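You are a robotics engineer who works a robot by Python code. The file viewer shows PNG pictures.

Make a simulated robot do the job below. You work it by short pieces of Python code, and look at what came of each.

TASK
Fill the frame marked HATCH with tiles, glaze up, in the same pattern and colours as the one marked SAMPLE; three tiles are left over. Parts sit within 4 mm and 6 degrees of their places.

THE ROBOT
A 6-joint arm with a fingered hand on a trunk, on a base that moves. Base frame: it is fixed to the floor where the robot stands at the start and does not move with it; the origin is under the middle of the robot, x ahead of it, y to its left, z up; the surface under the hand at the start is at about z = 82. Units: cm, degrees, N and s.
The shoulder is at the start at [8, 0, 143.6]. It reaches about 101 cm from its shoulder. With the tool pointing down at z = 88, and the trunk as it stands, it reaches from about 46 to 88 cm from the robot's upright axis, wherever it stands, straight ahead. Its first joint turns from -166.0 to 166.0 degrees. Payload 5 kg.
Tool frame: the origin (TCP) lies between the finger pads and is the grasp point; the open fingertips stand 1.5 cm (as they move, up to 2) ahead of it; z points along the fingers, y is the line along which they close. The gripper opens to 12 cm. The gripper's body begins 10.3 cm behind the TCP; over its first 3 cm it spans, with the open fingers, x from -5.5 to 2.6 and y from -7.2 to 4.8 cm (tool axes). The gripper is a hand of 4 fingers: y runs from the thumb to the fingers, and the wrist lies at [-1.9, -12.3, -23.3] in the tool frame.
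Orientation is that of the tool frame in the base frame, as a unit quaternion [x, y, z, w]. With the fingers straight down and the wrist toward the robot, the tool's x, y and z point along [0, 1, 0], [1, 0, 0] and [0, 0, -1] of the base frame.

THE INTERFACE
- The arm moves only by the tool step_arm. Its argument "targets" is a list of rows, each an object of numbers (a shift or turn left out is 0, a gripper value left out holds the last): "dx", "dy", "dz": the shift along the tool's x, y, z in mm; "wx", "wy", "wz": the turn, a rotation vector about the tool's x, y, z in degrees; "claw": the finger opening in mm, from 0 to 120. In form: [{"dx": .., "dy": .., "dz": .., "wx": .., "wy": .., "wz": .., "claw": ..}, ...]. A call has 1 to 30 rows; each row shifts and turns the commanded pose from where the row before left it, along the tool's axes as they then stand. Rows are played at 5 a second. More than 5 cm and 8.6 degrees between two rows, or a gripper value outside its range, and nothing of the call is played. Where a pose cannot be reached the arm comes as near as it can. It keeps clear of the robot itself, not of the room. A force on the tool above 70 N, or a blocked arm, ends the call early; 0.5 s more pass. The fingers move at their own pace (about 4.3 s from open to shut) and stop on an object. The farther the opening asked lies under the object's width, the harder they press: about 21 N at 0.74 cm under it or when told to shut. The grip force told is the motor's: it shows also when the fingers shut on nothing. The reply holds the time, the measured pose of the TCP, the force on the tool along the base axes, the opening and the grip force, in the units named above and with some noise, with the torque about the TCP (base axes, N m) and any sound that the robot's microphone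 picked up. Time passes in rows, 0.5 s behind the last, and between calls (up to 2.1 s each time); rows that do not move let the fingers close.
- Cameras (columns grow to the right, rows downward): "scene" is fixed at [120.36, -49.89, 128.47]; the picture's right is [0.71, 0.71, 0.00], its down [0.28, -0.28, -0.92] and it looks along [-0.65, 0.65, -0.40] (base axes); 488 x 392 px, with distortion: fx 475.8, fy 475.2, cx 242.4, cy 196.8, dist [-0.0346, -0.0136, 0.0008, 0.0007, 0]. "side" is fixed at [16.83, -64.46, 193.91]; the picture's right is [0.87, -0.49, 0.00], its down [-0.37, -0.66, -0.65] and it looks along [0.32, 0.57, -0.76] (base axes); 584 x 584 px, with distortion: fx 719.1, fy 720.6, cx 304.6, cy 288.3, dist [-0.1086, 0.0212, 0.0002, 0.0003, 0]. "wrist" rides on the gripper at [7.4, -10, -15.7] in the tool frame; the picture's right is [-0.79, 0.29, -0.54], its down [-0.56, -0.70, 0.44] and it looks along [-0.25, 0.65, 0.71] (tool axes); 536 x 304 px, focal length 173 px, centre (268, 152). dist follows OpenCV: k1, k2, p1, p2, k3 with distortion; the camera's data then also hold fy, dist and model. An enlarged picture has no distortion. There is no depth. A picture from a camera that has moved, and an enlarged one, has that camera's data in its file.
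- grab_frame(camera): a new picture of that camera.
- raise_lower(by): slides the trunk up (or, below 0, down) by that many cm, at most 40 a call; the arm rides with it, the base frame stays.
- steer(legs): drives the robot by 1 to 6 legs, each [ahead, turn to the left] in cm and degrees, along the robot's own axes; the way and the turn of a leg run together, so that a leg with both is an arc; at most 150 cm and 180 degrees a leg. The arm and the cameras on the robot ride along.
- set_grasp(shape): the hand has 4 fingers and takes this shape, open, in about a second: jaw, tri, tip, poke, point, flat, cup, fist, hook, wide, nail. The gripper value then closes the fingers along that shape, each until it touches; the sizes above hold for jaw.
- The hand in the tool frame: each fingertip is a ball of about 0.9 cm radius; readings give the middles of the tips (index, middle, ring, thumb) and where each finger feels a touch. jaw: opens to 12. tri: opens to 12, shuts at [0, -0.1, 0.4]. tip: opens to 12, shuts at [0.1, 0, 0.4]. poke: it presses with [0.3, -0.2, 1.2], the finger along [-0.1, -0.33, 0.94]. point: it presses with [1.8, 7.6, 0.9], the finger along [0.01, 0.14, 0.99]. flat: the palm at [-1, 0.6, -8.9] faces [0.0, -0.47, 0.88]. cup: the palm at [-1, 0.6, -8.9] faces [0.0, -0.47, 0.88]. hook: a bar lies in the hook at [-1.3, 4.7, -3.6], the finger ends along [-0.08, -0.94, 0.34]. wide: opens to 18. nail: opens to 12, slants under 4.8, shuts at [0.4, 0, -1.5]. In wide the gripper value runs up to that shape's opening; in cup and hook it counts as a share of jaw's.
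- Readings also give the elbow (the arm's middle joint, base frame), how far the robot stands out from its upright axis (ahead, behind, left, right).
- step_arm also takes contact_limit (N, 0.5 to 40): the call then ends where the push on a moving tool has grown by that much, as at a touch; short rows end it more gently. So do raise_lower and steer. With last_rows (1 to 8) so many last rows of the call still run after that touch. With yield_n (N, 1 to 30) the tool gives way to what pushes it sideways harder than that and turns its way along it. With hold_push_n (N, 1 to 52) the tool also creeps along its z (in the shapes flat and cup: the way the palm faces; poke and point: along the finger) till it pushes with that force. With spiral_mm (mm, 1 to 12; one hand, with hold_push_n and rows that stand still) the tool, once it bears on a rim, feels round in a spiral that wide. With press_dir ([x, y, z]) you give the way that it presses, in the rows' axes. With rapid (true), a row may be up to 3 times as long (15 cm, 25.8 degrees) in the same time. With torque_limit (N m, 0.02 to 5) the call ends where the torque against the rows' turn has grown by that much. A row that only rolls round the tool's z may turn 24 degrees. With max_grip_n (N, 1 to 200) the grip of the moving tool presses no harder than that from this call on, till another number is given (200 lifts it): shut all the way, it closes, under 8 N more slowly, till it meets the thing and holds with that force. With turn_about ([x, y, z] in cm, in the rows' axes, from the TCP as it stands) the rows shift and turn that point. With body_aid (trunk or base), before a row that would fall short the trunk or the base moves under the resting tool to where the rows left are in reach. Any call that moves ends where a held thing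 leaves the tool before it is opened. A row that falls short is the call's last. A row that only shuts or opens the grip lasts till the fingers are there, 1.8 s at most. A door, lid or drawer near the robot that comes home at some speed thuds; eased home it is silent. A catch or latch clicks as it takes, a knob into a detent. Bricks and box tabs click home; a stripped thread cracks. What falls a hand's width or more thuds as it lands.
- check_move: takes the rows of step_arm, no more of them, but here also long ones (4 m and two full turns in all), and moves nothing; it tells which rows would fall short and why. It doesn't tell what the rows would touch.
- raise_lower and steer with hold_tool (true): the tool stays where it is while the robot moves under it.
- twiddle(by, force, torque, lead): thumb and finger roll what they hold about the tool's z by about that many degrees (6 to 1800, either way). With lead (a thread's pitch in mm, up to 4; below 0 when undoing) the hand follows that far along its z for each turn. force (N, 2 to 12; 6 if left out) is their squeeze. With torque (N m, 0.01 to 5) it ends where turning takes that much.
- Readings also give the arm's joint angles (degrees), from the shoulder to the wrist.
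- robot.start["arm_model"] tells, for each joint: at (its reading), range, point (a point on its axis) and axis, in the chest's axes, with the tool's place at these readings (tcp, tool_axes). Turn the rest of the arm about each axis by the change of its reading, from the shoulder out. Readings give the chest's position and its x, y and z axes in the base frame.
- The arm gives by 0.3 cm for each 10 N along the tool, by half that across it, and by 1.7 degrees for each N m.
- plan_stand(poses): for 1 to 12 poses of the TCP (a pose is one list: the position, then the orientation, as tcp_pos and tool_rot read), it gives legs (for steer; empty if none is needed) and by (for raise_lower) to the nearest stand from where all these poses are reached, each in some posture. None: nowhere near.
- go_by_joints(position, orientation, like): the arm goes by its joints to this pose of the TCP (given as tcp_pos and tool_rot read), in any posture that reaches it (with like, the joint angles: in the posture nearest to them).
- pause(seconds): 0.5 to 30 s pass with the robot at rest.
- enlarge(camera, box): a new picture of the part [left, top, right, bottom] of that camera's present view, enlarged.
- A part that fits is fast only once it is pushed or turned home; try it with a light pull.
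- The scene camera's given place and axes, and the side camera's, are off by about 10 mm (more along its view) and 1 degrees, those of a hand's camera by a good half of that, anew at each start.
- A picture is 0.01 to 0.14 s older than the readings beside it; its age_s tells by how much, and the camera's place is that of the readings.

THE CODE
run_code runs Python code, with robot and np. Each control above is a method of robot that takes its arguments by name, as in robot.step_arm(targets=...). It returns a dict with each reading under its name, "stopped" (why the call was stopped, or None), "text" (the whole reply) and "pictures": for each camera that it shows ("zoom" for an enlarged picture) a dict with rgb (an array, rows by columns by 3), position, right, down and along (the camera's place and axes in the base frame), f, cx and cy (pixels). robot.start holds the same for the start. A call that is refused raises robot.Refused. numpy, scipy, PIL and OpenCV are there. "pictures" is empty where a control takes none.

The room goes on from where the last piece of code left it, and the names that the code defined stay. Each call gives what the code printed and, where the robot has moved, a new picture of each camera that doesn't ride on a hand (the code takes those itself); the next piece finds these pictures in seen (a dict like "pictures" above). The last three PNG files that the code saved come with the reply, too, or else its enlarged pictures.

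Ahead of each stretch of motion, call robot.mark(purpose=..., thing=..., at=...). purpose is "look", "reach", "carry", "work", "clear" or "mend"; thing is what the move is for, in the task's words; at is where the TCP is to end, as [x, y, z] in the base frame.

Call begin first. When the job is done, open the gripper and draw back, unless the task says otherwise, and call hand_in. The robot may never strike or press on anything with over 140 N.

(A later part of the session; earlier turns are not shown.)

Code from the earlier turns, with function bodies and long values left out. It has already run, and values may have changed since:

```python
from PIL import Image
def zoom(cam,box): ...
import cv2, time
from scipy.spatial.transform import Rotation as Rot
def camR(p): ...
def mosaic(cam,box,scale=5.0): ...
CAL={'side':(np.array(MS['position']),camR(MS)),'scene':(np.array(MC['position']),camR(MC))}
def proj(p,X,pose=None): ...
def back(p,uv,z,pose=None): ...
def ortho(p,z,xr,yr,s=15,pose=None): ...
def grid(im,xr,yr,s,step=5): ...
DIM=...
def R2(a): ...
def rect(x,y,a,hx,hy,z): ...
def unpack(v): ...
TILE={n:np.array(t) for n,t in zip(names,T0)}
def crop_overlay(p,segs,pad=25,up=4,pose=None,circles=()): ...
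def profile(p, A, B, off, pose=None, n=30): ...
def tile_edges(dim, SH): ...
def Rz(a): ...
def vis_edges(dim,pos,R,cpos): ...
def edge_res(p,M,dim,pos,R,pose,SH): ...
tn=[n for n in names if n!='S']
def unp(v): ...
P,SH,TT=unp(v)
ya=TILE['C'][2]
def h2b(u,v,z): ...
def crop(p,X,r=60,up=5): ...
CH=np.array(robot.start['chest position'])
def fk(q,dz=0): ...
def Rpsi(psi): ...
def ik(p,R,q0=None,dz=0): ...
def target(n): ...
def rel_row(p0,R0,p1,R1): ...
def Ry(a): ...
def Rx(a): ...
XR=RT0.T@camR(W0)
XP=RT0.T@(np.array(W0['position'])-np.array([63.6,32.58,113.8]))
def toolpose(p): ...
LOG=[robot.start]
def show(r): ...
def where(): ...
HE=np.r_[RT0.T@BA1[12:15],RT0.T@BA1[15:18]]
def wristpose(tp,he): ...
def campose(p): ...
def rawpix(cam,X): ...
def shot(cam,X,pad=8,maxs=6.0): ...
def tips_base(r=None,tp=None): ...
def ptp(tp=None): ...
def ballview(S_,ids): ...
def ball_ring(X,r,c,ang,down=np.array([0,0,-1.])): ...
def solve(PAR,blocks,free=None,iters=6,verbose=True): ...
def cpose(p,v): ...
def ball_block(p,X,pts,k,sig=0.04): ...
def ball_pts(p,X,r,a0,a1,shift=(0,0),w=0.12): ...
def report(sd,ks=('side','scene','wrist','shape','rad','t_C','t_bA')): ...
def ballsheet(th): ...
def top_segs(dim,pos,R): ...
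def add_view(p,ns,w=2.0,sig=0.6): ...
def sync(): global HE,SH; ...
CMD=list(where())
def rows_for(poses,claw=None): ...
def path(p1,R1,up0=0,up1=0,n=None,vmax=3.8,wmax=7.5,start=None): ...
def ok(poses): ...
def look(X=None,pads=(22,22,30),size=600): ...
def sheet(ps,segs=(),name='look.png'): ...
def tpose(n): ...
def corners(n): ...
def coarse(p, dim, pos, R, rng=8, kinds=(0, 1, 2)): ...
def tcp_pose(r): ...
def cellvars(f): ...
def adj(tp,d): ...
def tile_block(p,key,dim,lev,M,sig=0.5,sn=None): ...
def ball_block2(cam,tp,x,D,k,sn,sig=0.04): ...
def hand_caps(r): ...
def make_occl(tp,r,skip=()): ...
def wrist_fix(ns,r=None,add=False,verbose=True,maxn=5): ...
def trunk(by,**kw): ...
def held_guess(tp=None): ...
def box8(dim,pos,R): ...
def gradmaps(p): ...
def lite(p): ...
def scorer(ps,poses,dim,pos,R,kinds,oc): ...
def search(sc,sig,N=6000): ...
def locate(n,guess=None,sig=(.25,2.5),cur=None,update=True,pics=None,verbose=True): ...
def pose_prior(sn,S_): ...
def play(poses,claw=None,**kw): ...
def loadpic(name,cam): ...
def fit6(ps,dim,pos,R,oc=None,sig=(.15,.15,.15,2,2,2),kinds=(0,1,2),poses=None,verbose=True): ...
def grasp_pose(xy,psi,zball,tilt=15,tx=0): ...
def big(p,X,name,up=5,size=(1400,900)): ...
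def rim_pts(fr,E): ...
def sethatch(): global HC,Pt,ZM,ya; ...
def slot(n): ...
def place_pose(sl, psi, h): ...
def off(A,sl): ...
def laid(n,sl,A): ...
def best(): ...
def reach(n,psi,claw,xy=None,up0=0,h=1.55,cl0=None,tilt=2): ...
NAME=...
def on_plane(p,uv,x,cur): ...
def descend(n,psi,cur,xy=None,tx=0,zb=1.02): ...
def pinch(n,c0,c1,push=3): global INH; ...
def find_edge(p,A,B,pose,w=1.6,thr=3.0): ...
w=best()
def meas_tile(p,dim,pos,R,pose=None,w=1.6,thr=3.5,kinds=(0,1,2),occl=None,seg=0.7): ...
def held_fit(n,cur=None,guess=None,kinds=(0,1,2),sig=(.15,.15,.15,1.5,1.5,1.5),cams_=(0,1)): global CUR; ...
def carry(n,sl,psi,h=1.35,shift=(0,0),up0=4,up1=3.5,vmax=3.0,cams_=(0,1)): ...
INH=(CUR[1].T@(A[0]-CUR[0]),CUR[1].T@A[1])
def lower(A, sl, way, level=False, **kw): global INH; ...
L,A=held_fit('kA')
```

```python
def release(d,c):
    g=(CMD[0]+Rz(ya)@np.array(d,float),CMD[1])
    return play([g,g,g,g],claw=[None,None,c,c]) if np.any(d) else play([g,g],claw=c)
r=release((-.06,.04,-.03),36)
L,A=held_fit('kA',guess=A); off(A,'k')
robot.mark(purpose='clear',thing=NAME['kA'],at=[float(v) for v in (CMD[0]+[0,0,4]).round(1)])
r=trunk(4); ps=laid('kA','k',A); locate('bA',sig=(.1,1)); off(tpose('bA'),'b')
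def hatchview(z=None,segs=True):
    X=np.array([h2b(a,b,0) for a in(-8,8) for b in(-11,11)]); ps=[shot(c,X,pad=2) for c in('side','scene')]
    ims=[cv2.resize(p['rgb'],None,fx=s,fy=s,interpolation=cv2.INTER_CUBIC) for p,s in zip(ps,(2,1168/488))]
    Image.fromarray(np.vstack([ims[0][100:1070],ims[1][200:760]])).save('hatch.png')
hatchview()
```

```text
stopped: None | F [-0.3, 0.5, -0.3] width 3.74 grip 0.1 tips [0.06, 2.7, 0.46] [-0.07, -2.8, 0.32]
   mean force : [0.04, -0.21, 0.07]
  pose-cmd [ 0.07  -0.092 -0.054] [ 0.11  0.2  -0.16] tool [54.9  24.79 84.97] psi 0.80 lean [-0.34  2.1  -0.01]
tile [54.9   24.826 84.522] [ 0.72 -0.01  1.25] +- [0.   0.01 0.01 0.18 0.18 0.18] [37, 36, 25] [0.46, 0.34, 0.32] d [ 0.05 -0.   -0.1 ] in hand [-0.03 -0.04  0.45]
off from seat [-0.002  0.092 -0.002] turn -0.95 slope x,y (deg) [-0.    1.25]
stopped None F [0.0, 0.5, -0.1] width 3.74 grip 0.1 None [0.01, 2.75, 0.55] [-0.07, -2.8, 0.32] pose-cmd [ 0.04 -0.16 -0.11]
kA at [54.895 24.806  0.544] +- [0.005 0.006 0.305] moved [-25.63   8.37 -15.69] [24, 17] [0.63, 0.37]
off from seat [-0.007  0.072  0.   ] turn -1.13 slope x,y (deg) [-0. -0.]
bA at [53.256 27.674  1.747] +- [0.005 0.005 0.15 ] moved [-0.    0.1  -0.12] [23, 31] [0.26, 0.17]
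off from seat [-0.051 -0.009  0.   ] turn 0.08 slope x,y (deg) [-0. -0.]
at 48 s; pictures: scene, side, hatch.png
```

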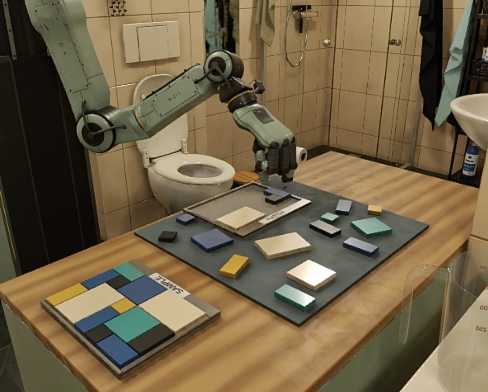

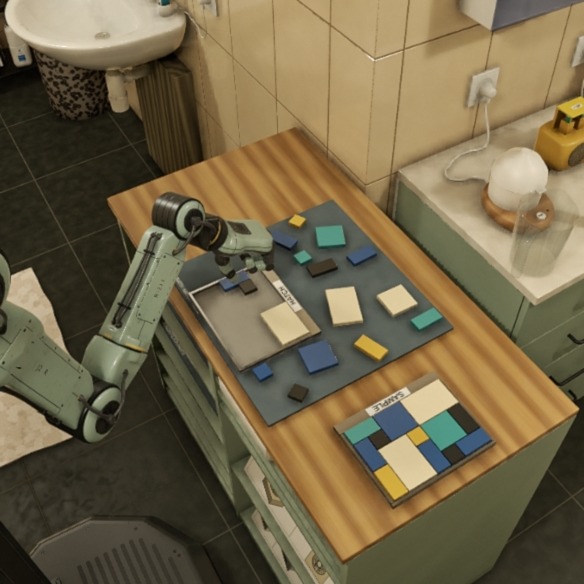

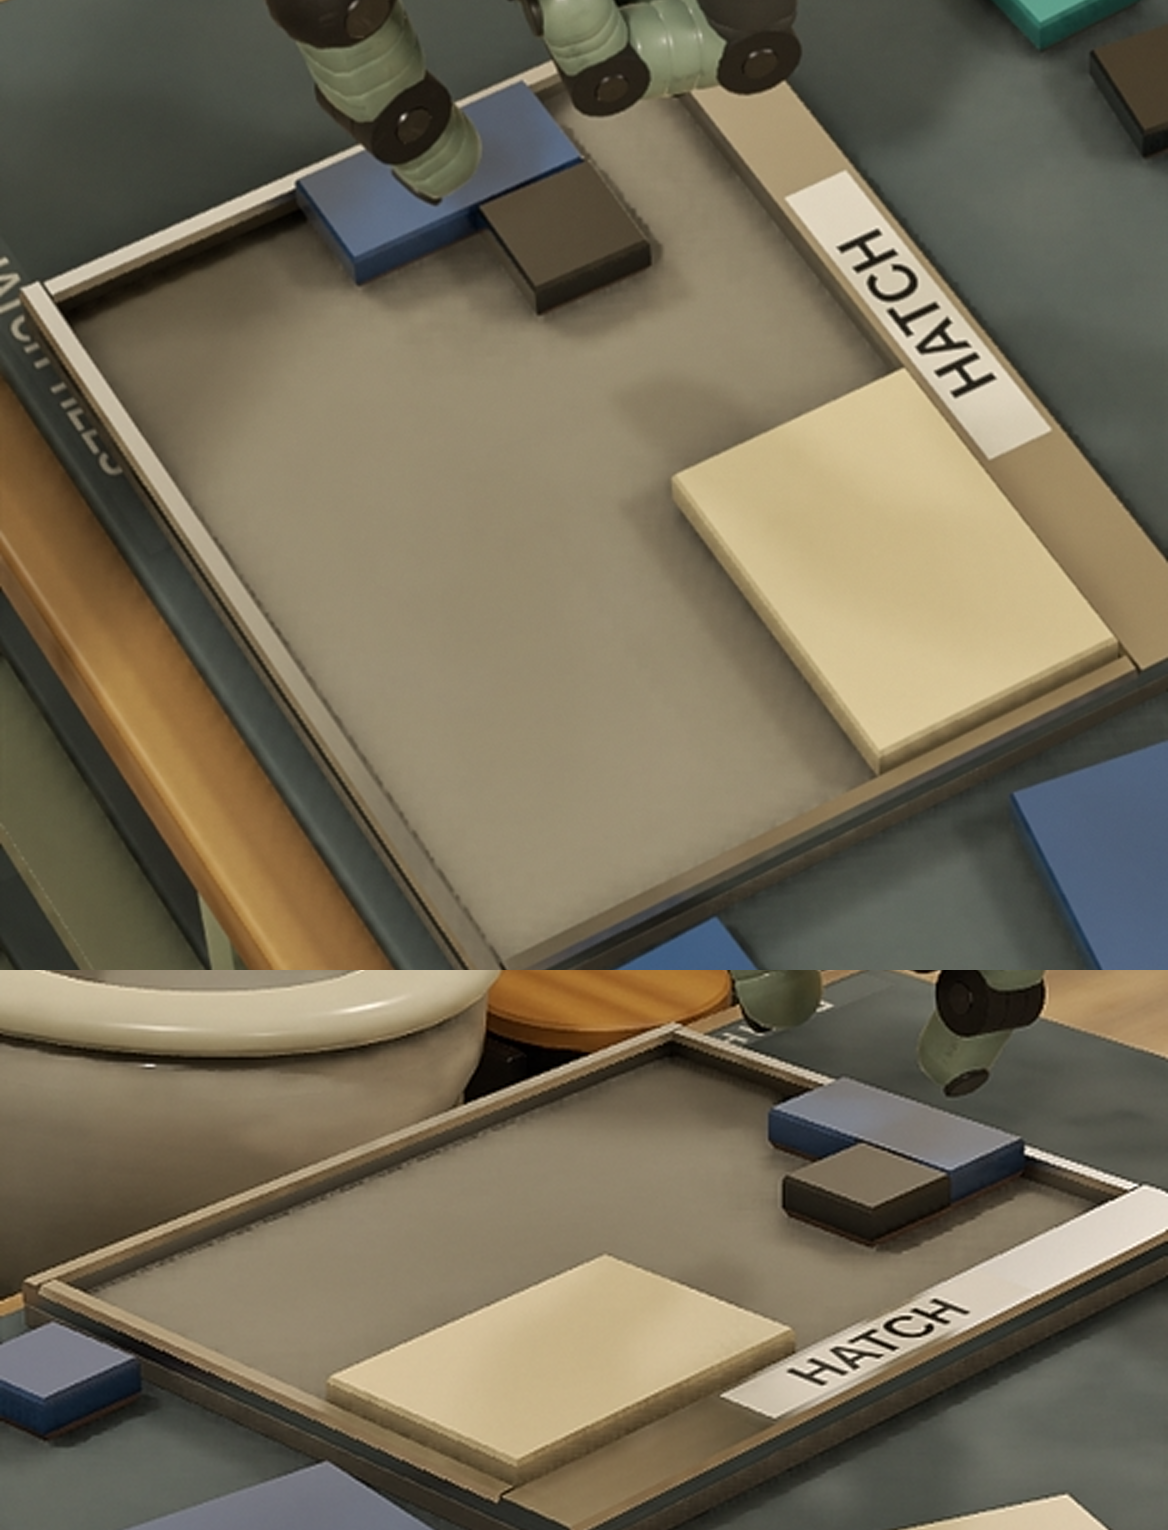

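```python
g=reach('T',TILE['T'][2],68)
cur=wrist_fix(tn,add=True)
r=descend('T',TILE['T'][2],cur,tx=-0.3,zb=1.0)
L,A=pinch('T',68,43); sheet(L,top_segs(DIM['T'],*A))
```

```text
stopped: None | F [0.5, 1.0, 0.5] width 6.57 grip 0.0 tips [0.01, 4.24, 0.51] [0.02, -4.43, 0.31]
  pose-cmd [-0.132 -0.029  0.237] [-0.05 -0.05  0.01] tool [81.47  0.17 86.1 ] psi 2.67 lean [-0.05  1.95 -0.  ]
T [ 4.5 -0.5] 2.2 26; xc [ 3.5 -1. ] 2.9 56; bC [ 6. -4.] 2.3 39; n 133 mad 0.35 step 0.0004
d [-0.022  0.076 -0.101 -0.061 -0.021  0.117] +- [0.005 0.004 0.01  0.034 0.048 0.02 ] tcp read [81.47, 0.17, 86.1] true-cmd [0.047 0.126 0.221]
tool [81.65   0.325 86.084] psi 2.83 lean [0.03 1.94 0.  ]
stopped: None | F [0.5, -0.9, -0.1] width 6.57 grip 0.1 tips [0.01, 4.24, 0.51] [0.02, -4.43, 0.31]
  pose-cmd [-0.01  -0.129 -0.024] [-0.06  0.09  0.01] tool [81.59  0.07 84.29] psi 2.67 lean [-0.21  1.94 -0.  ]
stopped: None | F [-1.2, -0.5, 2.5] width 5.16 grip 21.3 tips [0.04, 3.41, 0.42] [0.03, -3.64, 0.3]
   mean force : [-1.22, 0.05, 3.05]
   touch : [[-0.04, 2.74, 0.41], None, None, [0.02, -3.09, 0.54]]
  pose-cmd [-0.13   0.011  0.016] [-0.22 -0.24 -0.08] tool [81.47  0.21 84.33] psi 2.58 lean [-0.53  1.77 -0.01]
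tile [81.437  0.181 83.995] [ 2.33 -1.44  0.11] +- [0.01 0.01 0.01 0.18 0.1  0.09] [42, 43, 47] [0.25, 0.23, 0.24] d [-0.03  0.09 -0.05] in hand [-0.12 -0.12  0.34]
in hand [-0.03 -0.09  0.36] shift [-0.08 -0.03  0.08]
at 54 s; pictures: scene, side, look.png
```

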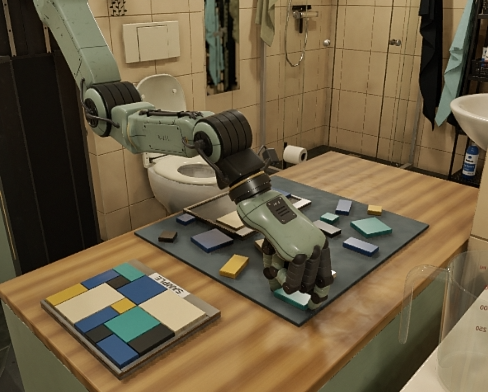

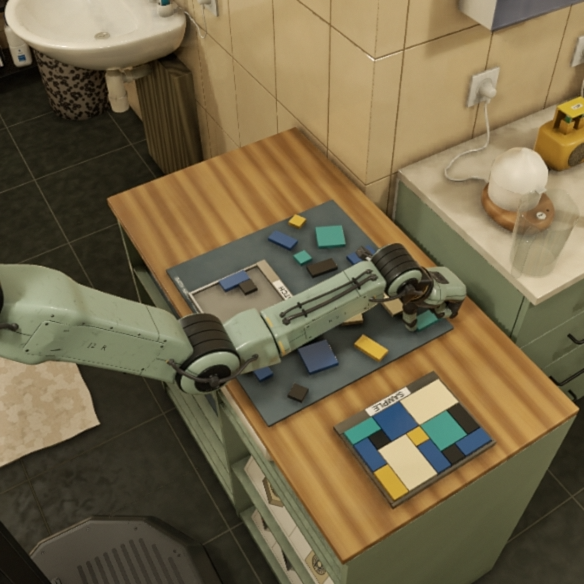

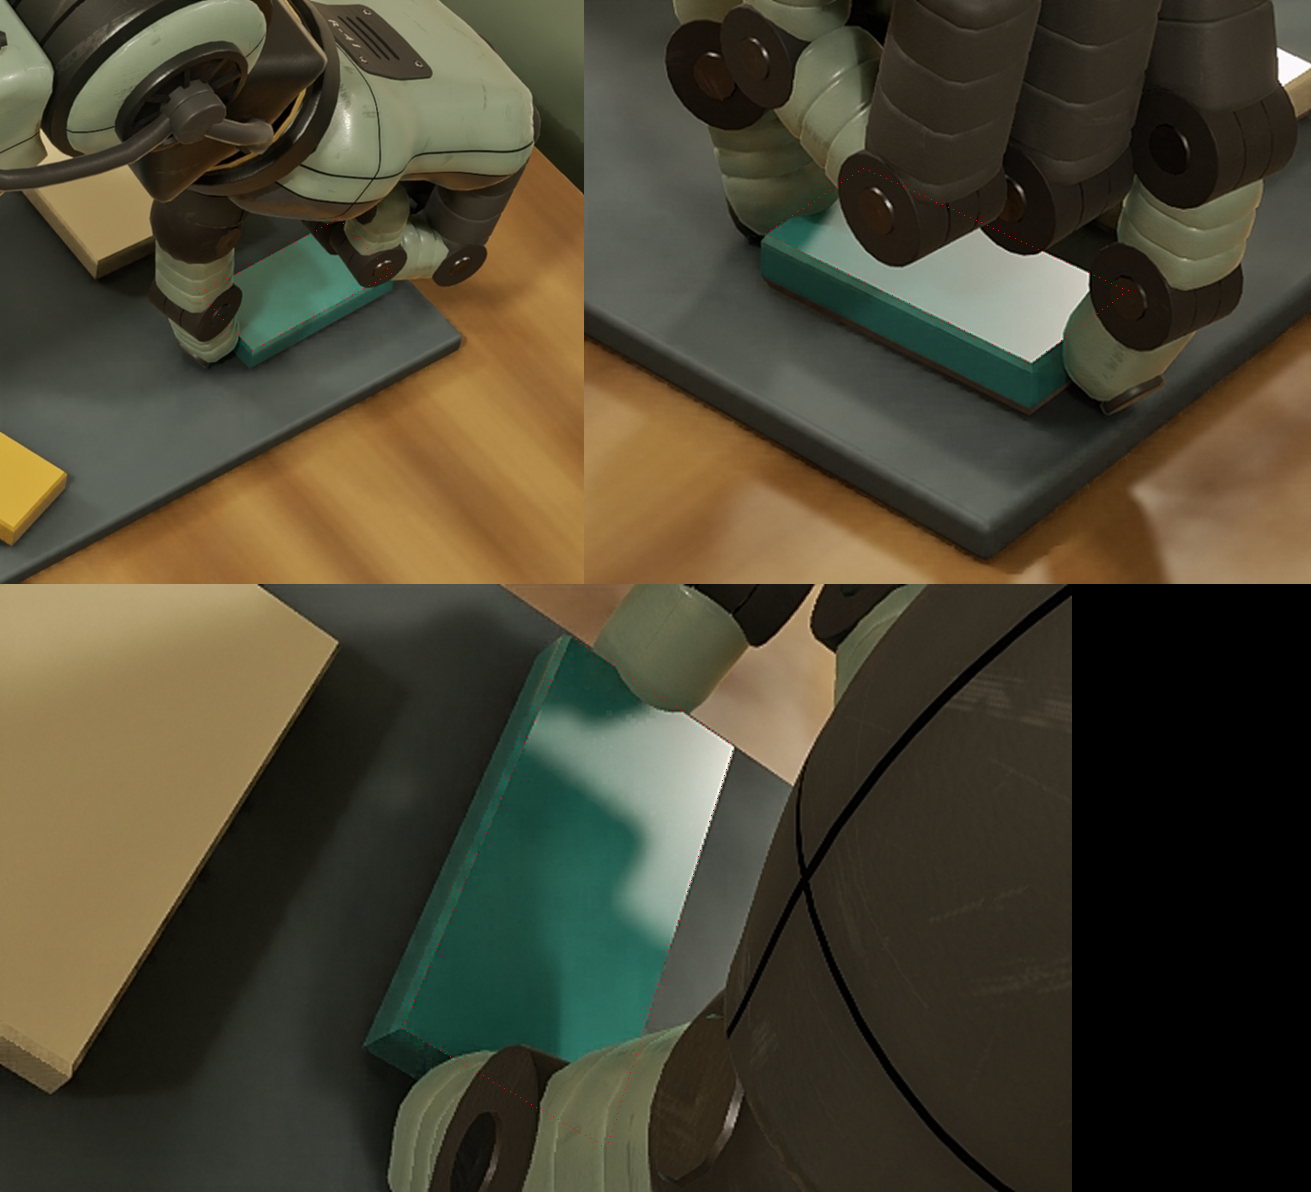

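```python
def carry(n,sl,psi,h=1.35,shift=(0,0),up0=4,up1=2.5,vmax=3.0,cams_=(0,1),tip=0):
    global INH
    INH=(CUR[1].T@(A[0]-CUR[0]),CUR[1].T@A[1]); CMD[:]=list(CUR)
    g=place_pose(sl,psi,h); R=g[1]@Rx(tip); g=(g[0]+g[1]@INH[0]-R@INH[0]+Rz(ya)@np.r_[shift,0],R)
    robot.mark(purpose='carry',thing=NAME[n],at=[float(v) for v in place_pose(sl,psi,0)[0].round(1)])
    ps=[(CMD[0]+[0,0,z],CMD[1]) for z in(.15,.4,.85)]
    ps+=path(*g,up0=up0,up1=up1,vmax=vmax,wmax=7,start=ps[-1]); ok(ps+[(g[0]-[0,0,h],g[1])])
    print(len(ps),'rows; z',[round(float(p[0][2]),1) for p in ps])
    r=play(ps)
    if r['stopped']: raise Exception(r['stopped'])
    L,A_=held_fit(n,cams_=cams_); off(A_,sl); sheet(L,top_segs(DIM[n],*A_)); return L,A_
L,A=carry('T','T',91,shift=(-.03,-.05),tip=-2.5,up0=5)
```

```text
21 rows; z [84.5, 84.7, 85.2, 85.5, 86.2, 86.9, 87.4, 87.9, 88.2, 88.4, 88.5, 88.5, 88.5, 88.4, 88.2, 87.9, 87.6, 87.3, 86.9, 86.5, 86.2]
stopped: None | F [0.0, 0.1, -0.7] width 5.11 grip 20.5 tips [0.04, 3.41, 0.42] [-0.07, -3.76, 0.31]
   touch : [[-0.1, 2.96, 0.57], None, None, [-0.13, -2.97, 0.6]]
  pose-cmd [ 0.048 -0.02  -0.151] [ 0.25  0.05 -0.05] tool [57.78 26.36 86.07] psi 91.92 lean [-1.75  1.8  -0.03]
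tile [57.799 26.243 85.571] [89.72 -5.96 -0.79] +- [0.01 0.01 0.01 0.16 0.2  0.18] [10, 45, 20] [0.93, 0.17, 0.98] d [ 0.11 -0.07 -0.2 ] in hand [ 0.14 -0.15  0.32]
off from seat [-0.074 -0.077  1.047] turn -1.95 slope x,y (deg) [0.82 5.95]
at 59 s; pictures: scene, side, look.png
```

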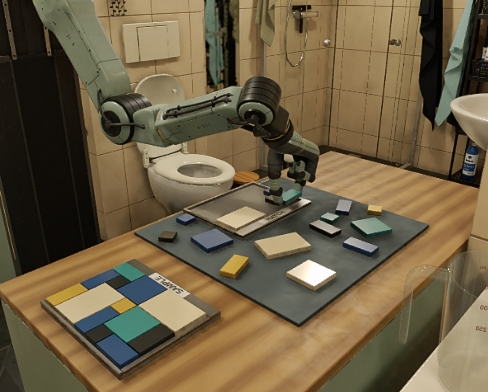

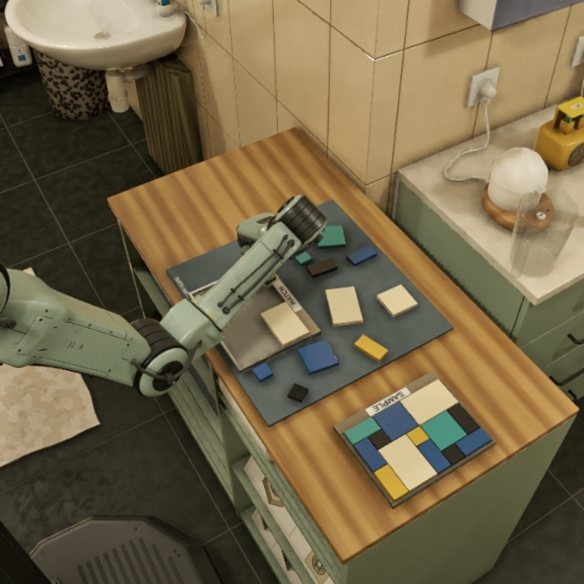

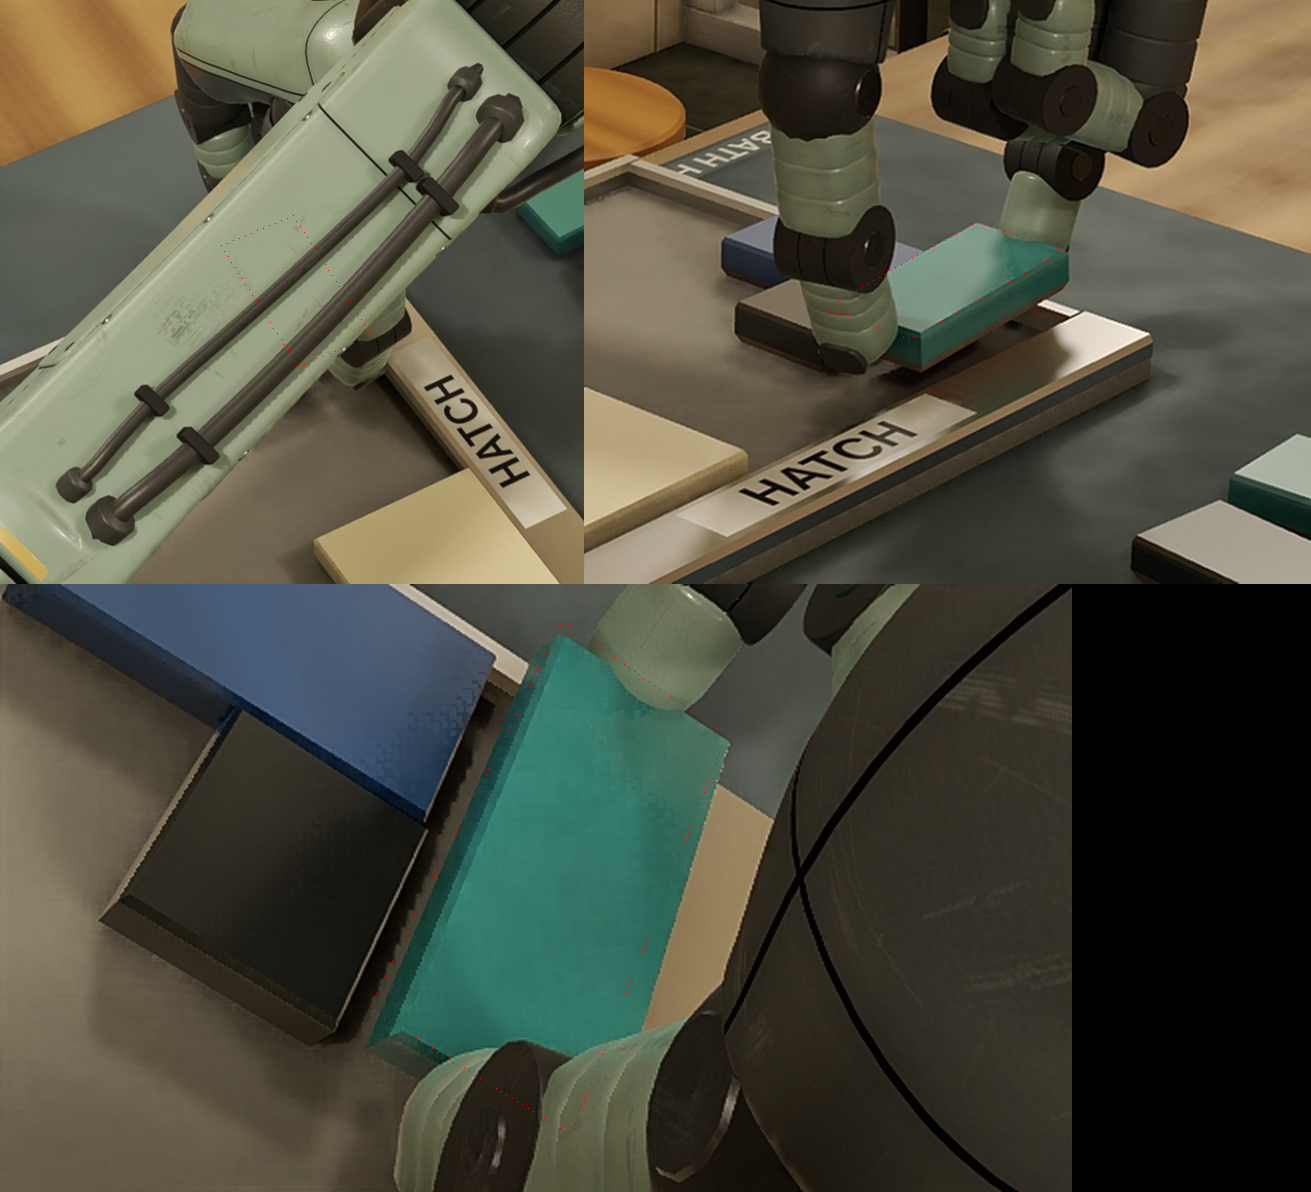

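```python
def side_hidden(X):
    r=LOG[-1]; pts=fk(r['joint angles'],r['chest position'][2]-CH[2])[2]; c=CAL['side'][0]
    S=np.vstack([pts[3]+(pts[5]-pts[3])*np.linspace(0,1,30)[:,None],pts[5]+(pts[6]-pts[5])*np.linspace(0,1,4)[:,None],pts[1]+(pts[3]-pts[1])*np.linspace(0,1,20)[:,None]])
    d=(c-X)/np.linalg.norm(c-X); return np.linalg.norm(np.cross(S-X,d),axis=1).min()<4.2
def ref_blocks(ns,tp,maxn=4):
    oc=make_occl(tp,LOG[-1]); c,Rc=wristpose(tp,HE); cand=[]
    for n in ns:
        X=corners(n)
        if ((X-c)@Rc[:,2]).min()<3: continue
        uv=rawpix('wrist',X[:4]); vis=[(0<u[0]<536 and 0<u[1]<304) and not oc(x,c) for u,x in zip(uv,X)]
        if sum(vis)>=3: cand.append((np.linalg.norm(X.mean(0)-tp[0]),n))
    return [(n,shot('wrist',corners(n),pad=5)) for _,n in sorted(cand)[:maxn]],oc
def held_fit(n,cur=None,guess=None,kinds=(0,1,2),sig=(.08,.08,.08,.8,.8,.8),cams_=None):
    global CUR
    dim=DIM[n]; g=held_guess(best()); X=box8(dim,*g)
    ps=[shot(c,X,pad=5) for c in('side','scene','wrist')]; pw=ps[2]; tp=toolpose(pw)
    fx=[ps[1]] if side_hidden(g[0]) else ps[:2]
    hp=wristpose((np.zeros(3),np.eye(3)),HE)
    v=search(scorer([pw],[hp],dim,*INH,kinds,None),sig,4000); Q={'v':v,'d':np.zeros(6)}
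    def world(v,d):
        t=adj(tp,d); h=adj(INH,v); return t[0]+t[1]@h[0],t[1]@h[1]
    def wblock(w):
        M=meas_tile(pw,dim,*adj(INH,Q['v']),pose=hp,w=w,kinds=kinds,seg=.5,thr=2.5)
        return (['v'],lambda v:edge_res(pw,M,dim,*adj(INH,v),hp,SH)/.7,True),len(M)
    pv=(['v'],lambda v:v/np.array(sig)/1.5,False)
    solve(Q,[wblock(2.0)[0],pv],iters=3,verbose=False)
    refs,oc=ref_blocks([m for m in tn if m!=n],tp)
    s1=scorer(fx,[campose(p) for p in fx],dim,*world(Q['v'],Q['d']),kinds,None)
    s2=[scorer([p],[campose(p)],DIM[m],*tpose(m),(0,1),oc) for m,p in refs]
    Q['d']=search(lambda V:s1(V)+sum(s(-V) for s in s2),[.15,.15,.15,0,0,0],3000)
    pp=pose_prior('d',dict(tp=tp,r=LOG[-1]))
    for it in range(3):
        b,c=wblock(1.5); bl=[b]; cnt=[c]
        for p in fx:
            M=meas_tile(p,dim,*world(Q['v'],Q['d']),w=1.2,kinds=kinds,seg=.5); cnt.append(len(M))
            if len(M): bl.append((['v','d'],(lambda v,d,p=p,M=M:edge_res(p,M,dim,*world(v,d),campose(p),SH)/.5),True))
        for m,p in refs:
            M=meas_tile(p,DIM[m],*tpose(m),pose=wristpose(adj(tp,Q['d']),HE),w=2.0,kinds=(0,1),occl=oc); cnt.append((m,len(M)))
            if len(M): bl.append((['d'],(lambda d,p=p,M=M,m=m:edge_res(p,M,DIM[m],*tpose(m),wristpose(adj(tp,d),HE),SH)/1.5),True))
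        sd=solve(Q,bl+[pv,pp],iters=3,verbose=False)
    A=world(Q['v'],Q['d']); CUR=adj(tp,Q['d'])
    print('tile',A[0].round(3),Rot.from_matrix(A[1]).as_euler('ZYX',degrees=True).round(2),cnt,[round(float(np.median(abs(b[1](*[Q[k] for k in b[0]])))),2) for b in bl],'\n   d',Q['d'].round(2),'moved in hand',Q['v'].round(2),'in hand',(CUR[1].T@(A[0]-CUR[0])).round(2))
    c,Rc=CUR[0]+CUR[1]@XP,CUR[1]@XR; pw=dict(pw,position=c,right=Rc[:,0],down=Rc[:,1],along=Rc[:,2]); pw.pop('tp',None)
    return ps[:2]+[pw],A
L,A=held_fit('T'); off(A,'T'); sheet(L,top_segs(DIM['T'],*A)+top_segs(DIM['kA'],*tpose('kA'))+top_segs(DIM['bA'],*tpose('bA')))
```

```text
tile [57.987 26.191 85.72 ] [92.47 -3.64 -0.87] [47, 50, ('kA', 22), ('bA', 28)] [0.18, 0.14, 0.23, 0.33] 
   d [-0.01 -0.16  0.   -0.04 -0.04  0.04] moved in hand [-0.05  0.01  0.02 -0.87 -0.88 -0.92] in hand [-0.17 -0.12  0.37]
off from seat [ 0.113 -0.135  1.196] turn 0.80 slope x,y (deg) [0.71 3.67]
at 59 s; pictures: look.png
```

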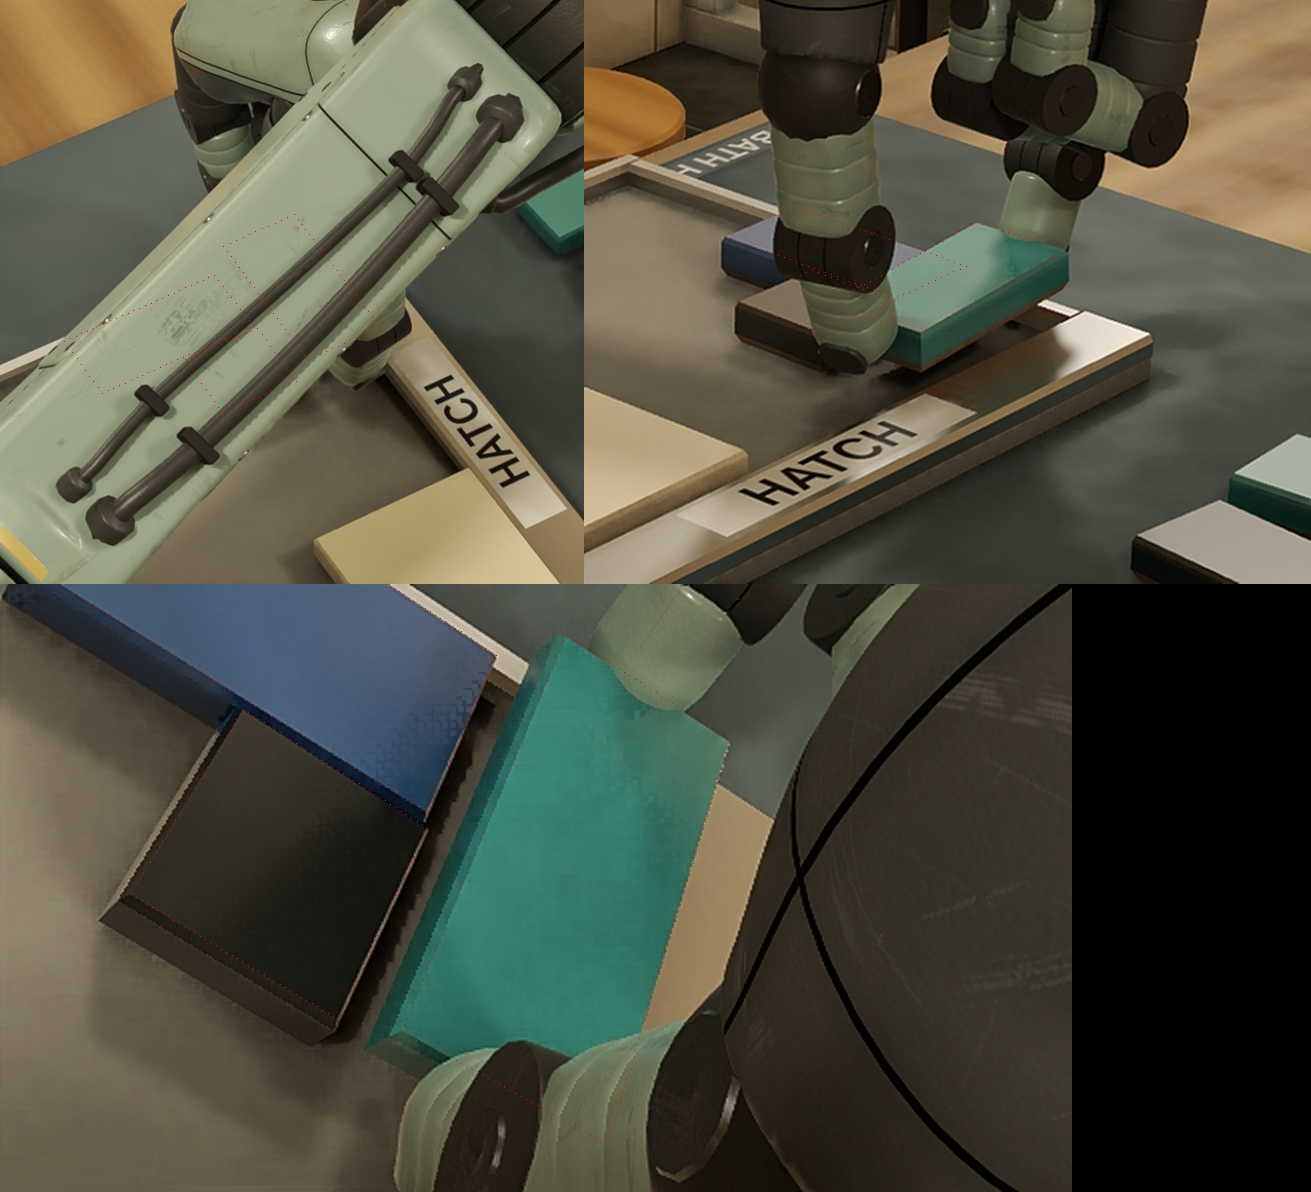

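```python
r=lower(A,'T',[(-.03,-.05,1.1),(-.03,-.05,.75),(-.03,-.05,.42),(-.03,-.05,.25)],contact_limit=4)
L,A=held_fit('T',kinds=(0,1)); off(A,'T'); sheet(L,top_segs(DIM['T'],*A))
```

```text
off from seat [ 0.113 -0.135  1.196] turn 0.80 slope x,y (deg) [0.71 3.67]
stopped: None | F [-1.6, -0.5, 2.0] width 5.11 grip 21.3 tips [-0.07, 3.41, 0.37] [-0.07, -3.76, 0.31]
   touch : [[-0.11, 2.95, 0.51], None, None, [-0.02, -3.01, 0.56]]
  pose-cmd [ 0.029  0.008 -0.008] [ 0.    0.04 -0.02] tool [57.71 26.38 85.14] psi 91.12 lean [-1.74  1.82 -0.03]
tile [57.897 26.314 84.792] [91.39 -3.43 -1.7 ] [39, 38, ('kA', 18), ('bA', 30)] [0.27, 0.11, 0.2, 0.35] 
   d [-0.08 -0.15 -0.04 -0.07 -0.09  0.06] moved in hand [ 0.02  0.01  0.    0.22 -0.89  0.28] in hand [-0.15 -0.1   0.37]
off from seat [ 0.026 -0.008  0.268] turn -0.28 slope x,y (deg) [1.62 3.46]
at 60 s; pictures: scene, side, look.png
```

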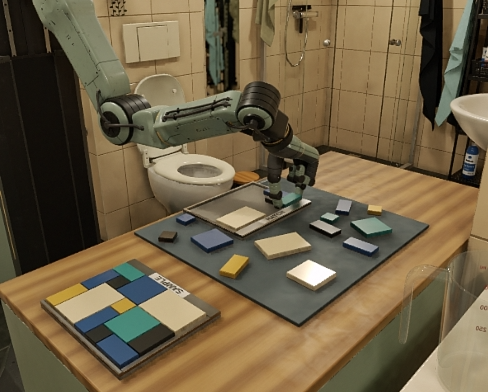

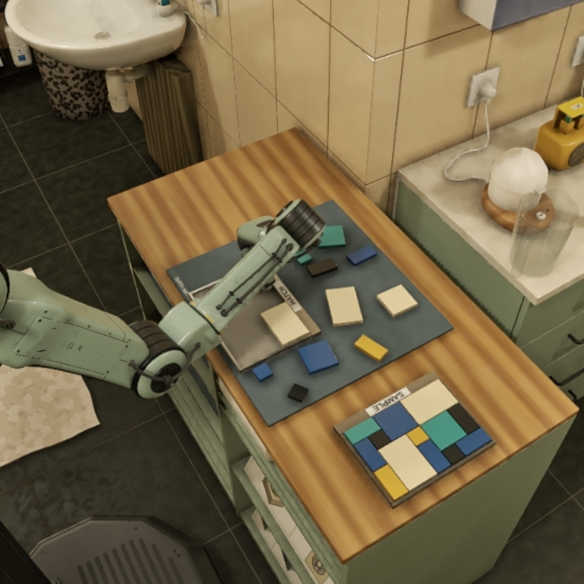

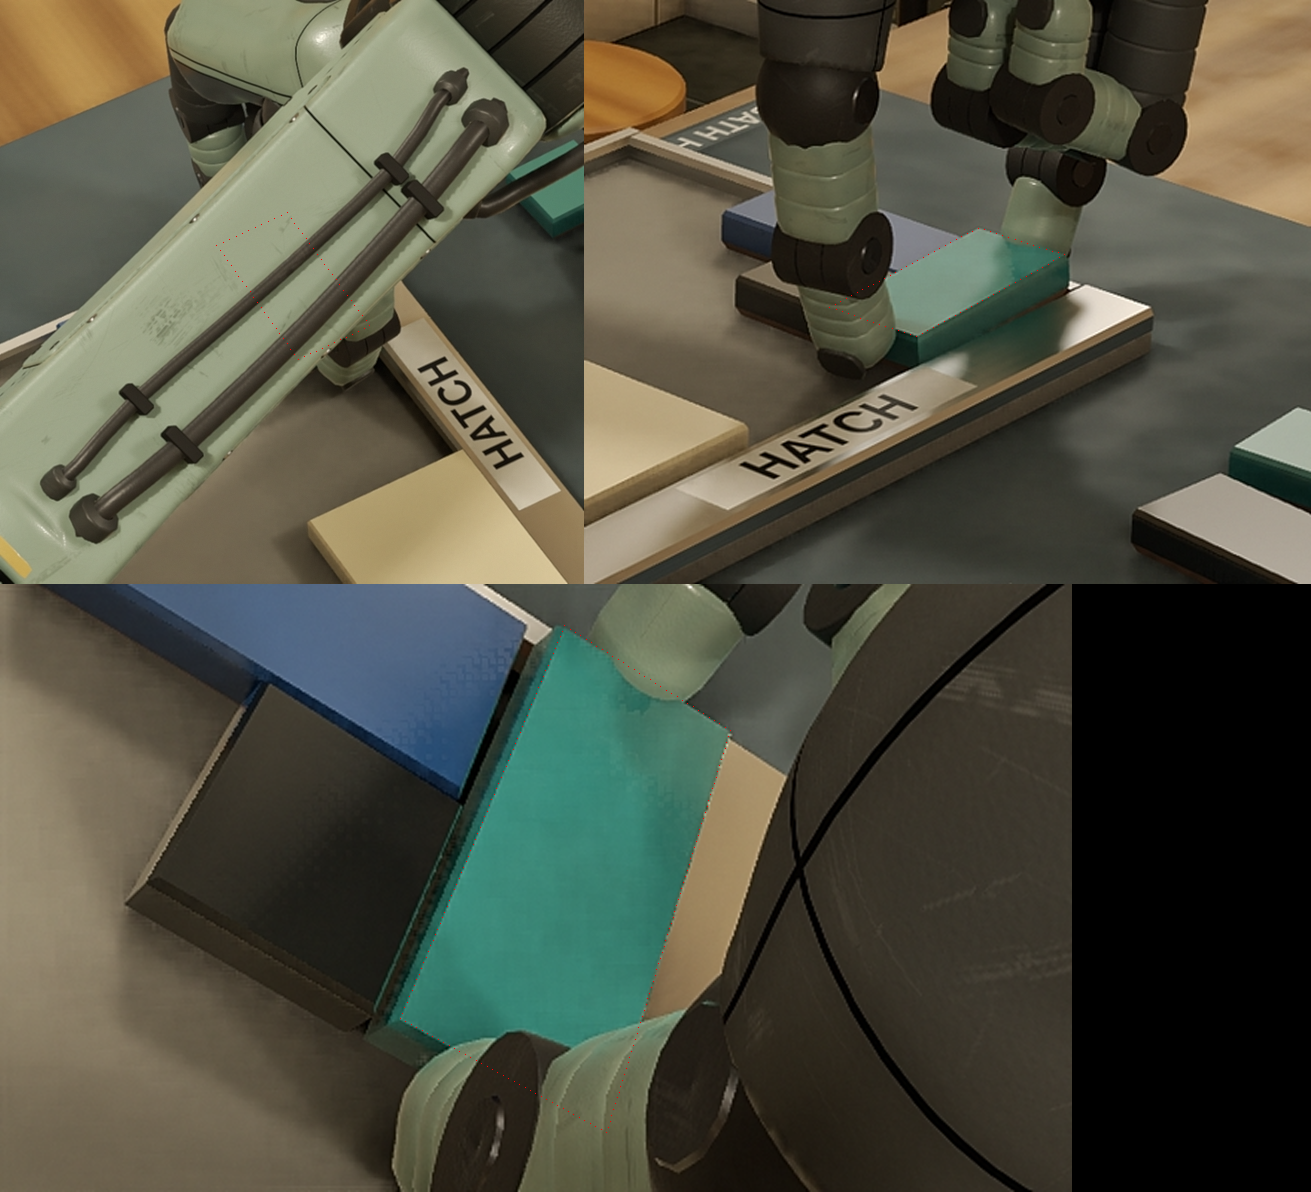

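```python
def seated_fit(n,sl,A,sig=(.1,.1,.08,1,1,1)):
    global INH
    w=best(); e=Rot.from_matrix(A[1]).as_euler('ZYX',degrees=True)[0]; a=ya+90*np.round((e-ya)/90)
    INH=(w[1].T@(slot(sl)-w[0]),w[1].T@Rz(a)); L,A=held_fit(n,kinds=(0,1),sig=sig); off(A,sl); sheet(L,top_segs(DIM[n],*A)); return L,A
r=release((-.07,-.02,-.05),64)
L,A=seated_fit('T','T',A)
```

```text
stopped: None | F [0.0, 0.3, 0.1] width 6.5 grip 0.2 tips [0.0, 4.07, 0.47] [0.06, -4.32, 0.22]
   mean force : [0.4, -0.08, 1.28]
  pose-cmd [ 0.119 -0.13  -0.108] [ 0.    0.04 -0.02] tool [57.73 26.22 84.99] psi 91.12 lean [-1.74  1.82 -0.03]
tile [57.861 26.299 84.501] [91.36  0.19  0.46] [43, 41, ('kA', 22), ('bA', 31)] [0.22, 0.46, 0.33, 0.06] 
   d [-0.   -0.13  0.01 -0.04 -0.    0.02] moved in hand [-0.02 -0.    0.08  0.14  0.44  0.35] in hand [-0.21 -0.03  0.58]
off from seat [-0.01  -0.022 -0.023] turn -0.31 slope x,y (deg) [-0.45 -0.2 ]
at 62 s; pictures: scene, side, look.png
```

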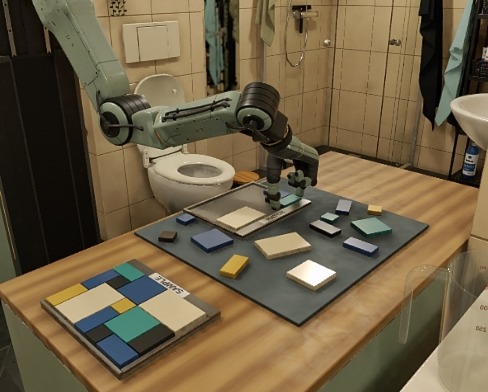

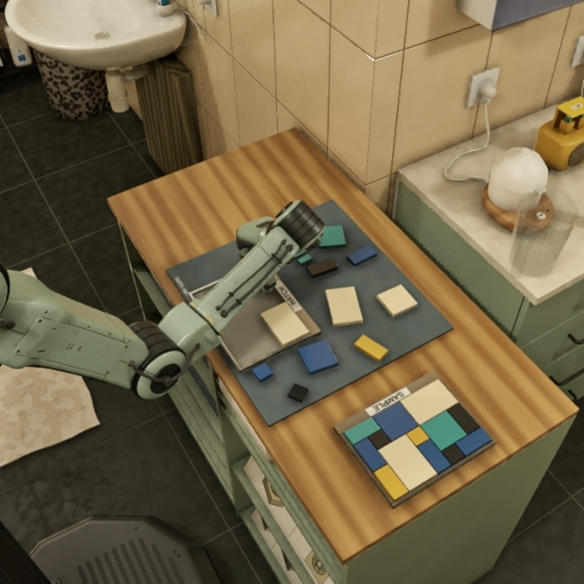

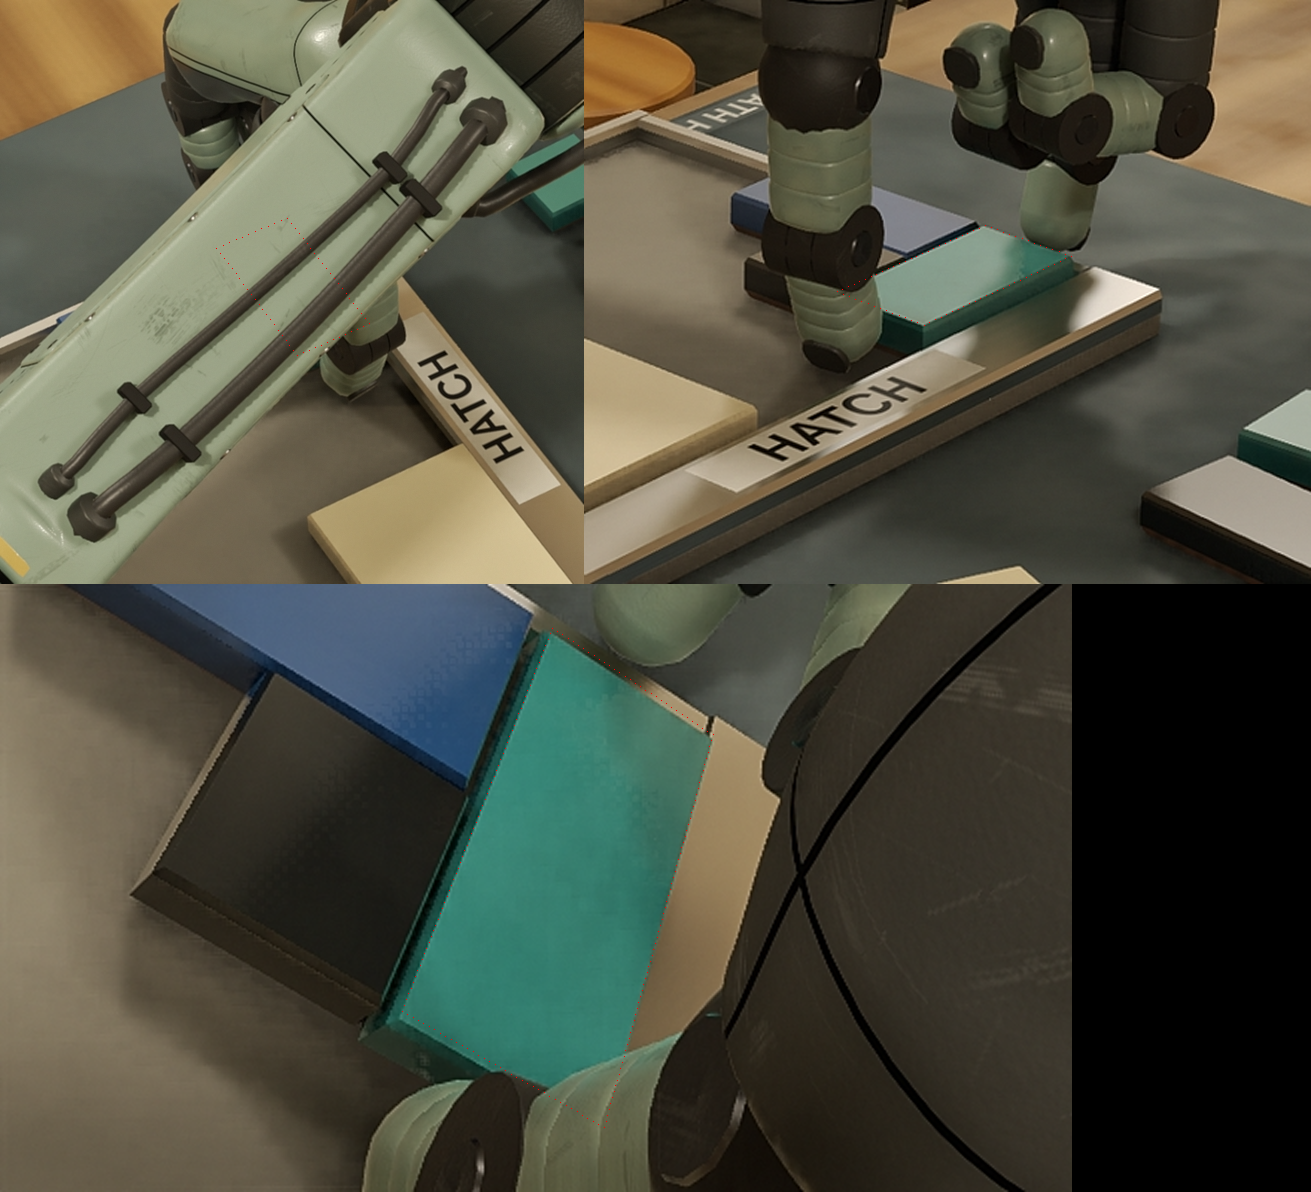

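```python
def topview(p,sl,dim,s=70,m=1.2,pose=None):
    c=target(sl); us=np.arange(dim[0]*1.5+m,-dim[0]*1.5-m,-1/s); vs=np.arange(dim[1]*1.5+m,-dim[1]*1.5-m,-1/s)
    U_,V_=np.meshgrid(us,vs,indexing='ij'); X=np.stack([U_,V_,0*U_],-1)@Rz(ya).T+c
    uv=proj(p,X,pose).astype(np.float32); im=cv2.remap(p['rgb'],uv[...,0],uv[...,1],cv2.INTER_CUBIC)
    e=SH['g']/2+SH['c']; a,b=int(round((m+e)*s)),int(round((m+dim[0]*3-e)*s)); d=int(round((m+dim[1]*3-e)*s))
    im[a,a:d:6]=im[b,a:d:6]=(255,0,0); im[a:b:6,a]=im[a:b:6,d]=(255,0,0); return im
Image.fromarray(np.vstack([topview(L[1],'T',(1,2),110),topview(L[2],'T',(1,2),110)])).save('tv.png')
```

```text
at 62 s; pictures: tv.png
```

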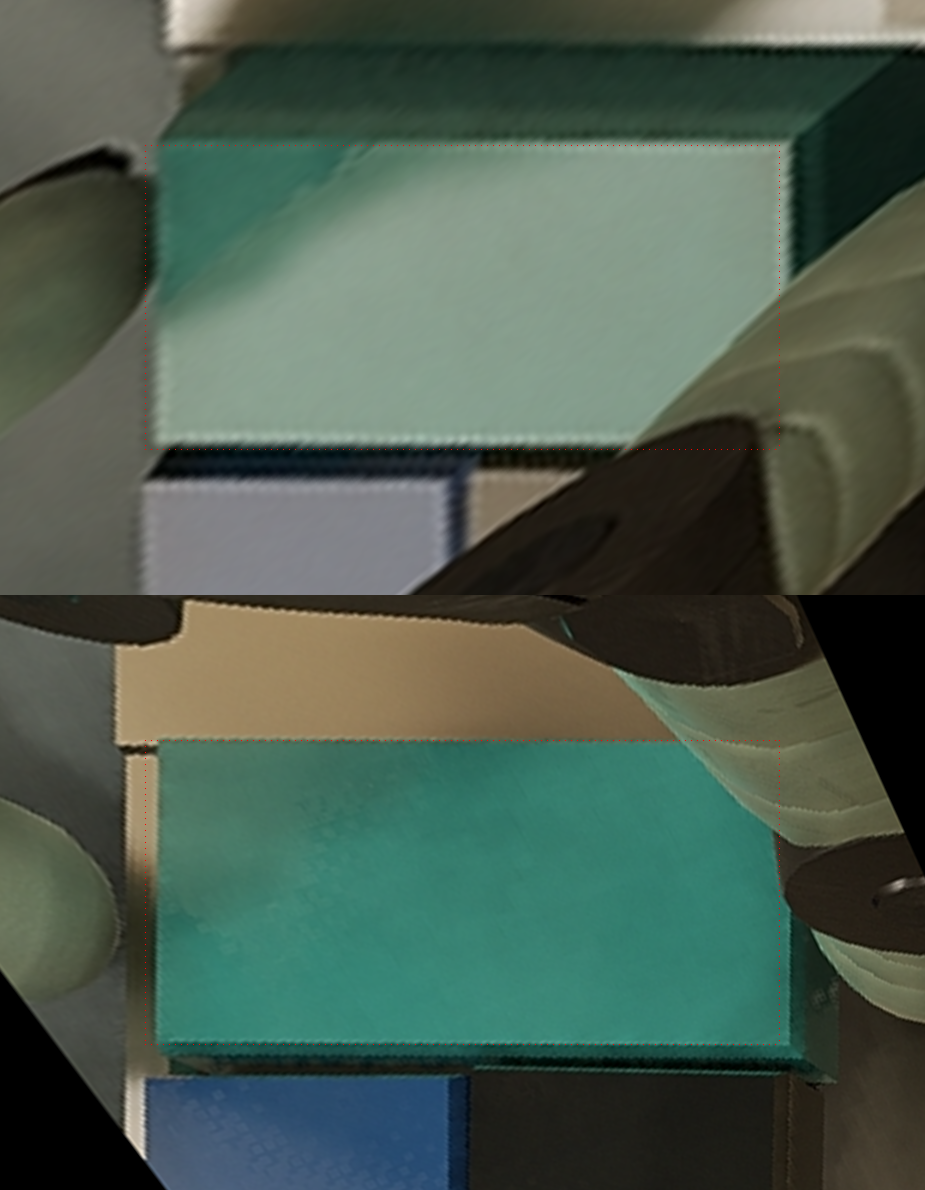

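```python
def nudge(n,d,lim=2.5,up=0.04):
    CMD[:]=list(CUR); d=Rz(ya)@np.r_[d,0]
    robot.mark(purpose='work',thing=NAME[n],at=[float(v) for v in (CMD[0]+d).round(1)])
    return play([(CMD[0]+d*f+[0,0,up],CMD[1]) for f in(.45,.8,1)],contact_limit=lim)
r=nudge('T',(0,.62))
L,A=seated_fit('T','T',A)
Image.fromarray(np.vstack([topview(L[1],'T',(1,2),80),topview(L[2],'T',(1,2),80)])).save('tv.png')
```

```text
stopped: None | F [1.4, -1.8, 0.1] width 6.54 grip 0.1 tips [0.0, 4.07, 0.47] [-0.01, -4.41, 0.3]
   touch : [None, None, None, [-0.02, -3.63, 0.57]]
  pose-cmd [-0.151  0.015 -0.087] [-0.05 -0.1  -0.02] tool [57.5  26.94 85.04] psi 91.12 lean [-1.74  1.7  -0.03]
tile [57.88  26.384 84.501] [91.75 -0.09  0.24] [40, 44, ('kA', 22), ('bA', 29), ('K', 26)] [0.23, 0.26, 0.17, 0.32, 0.14] 
   d [ 0.02 -0.12 -0.01 -0.04 -0.12  0.03] moved in hand [ 0.05  0.11  0.06 -0.13  0.36 -0.04] in hand [-0.27 -0.61  0.59]
off from seat [ 0.011  0.062 -0.023] turn 0.08 slope x,y (deg) [-0.25  0.08]
at 63 s; pictures: scene, side, look.png, tv.png
```

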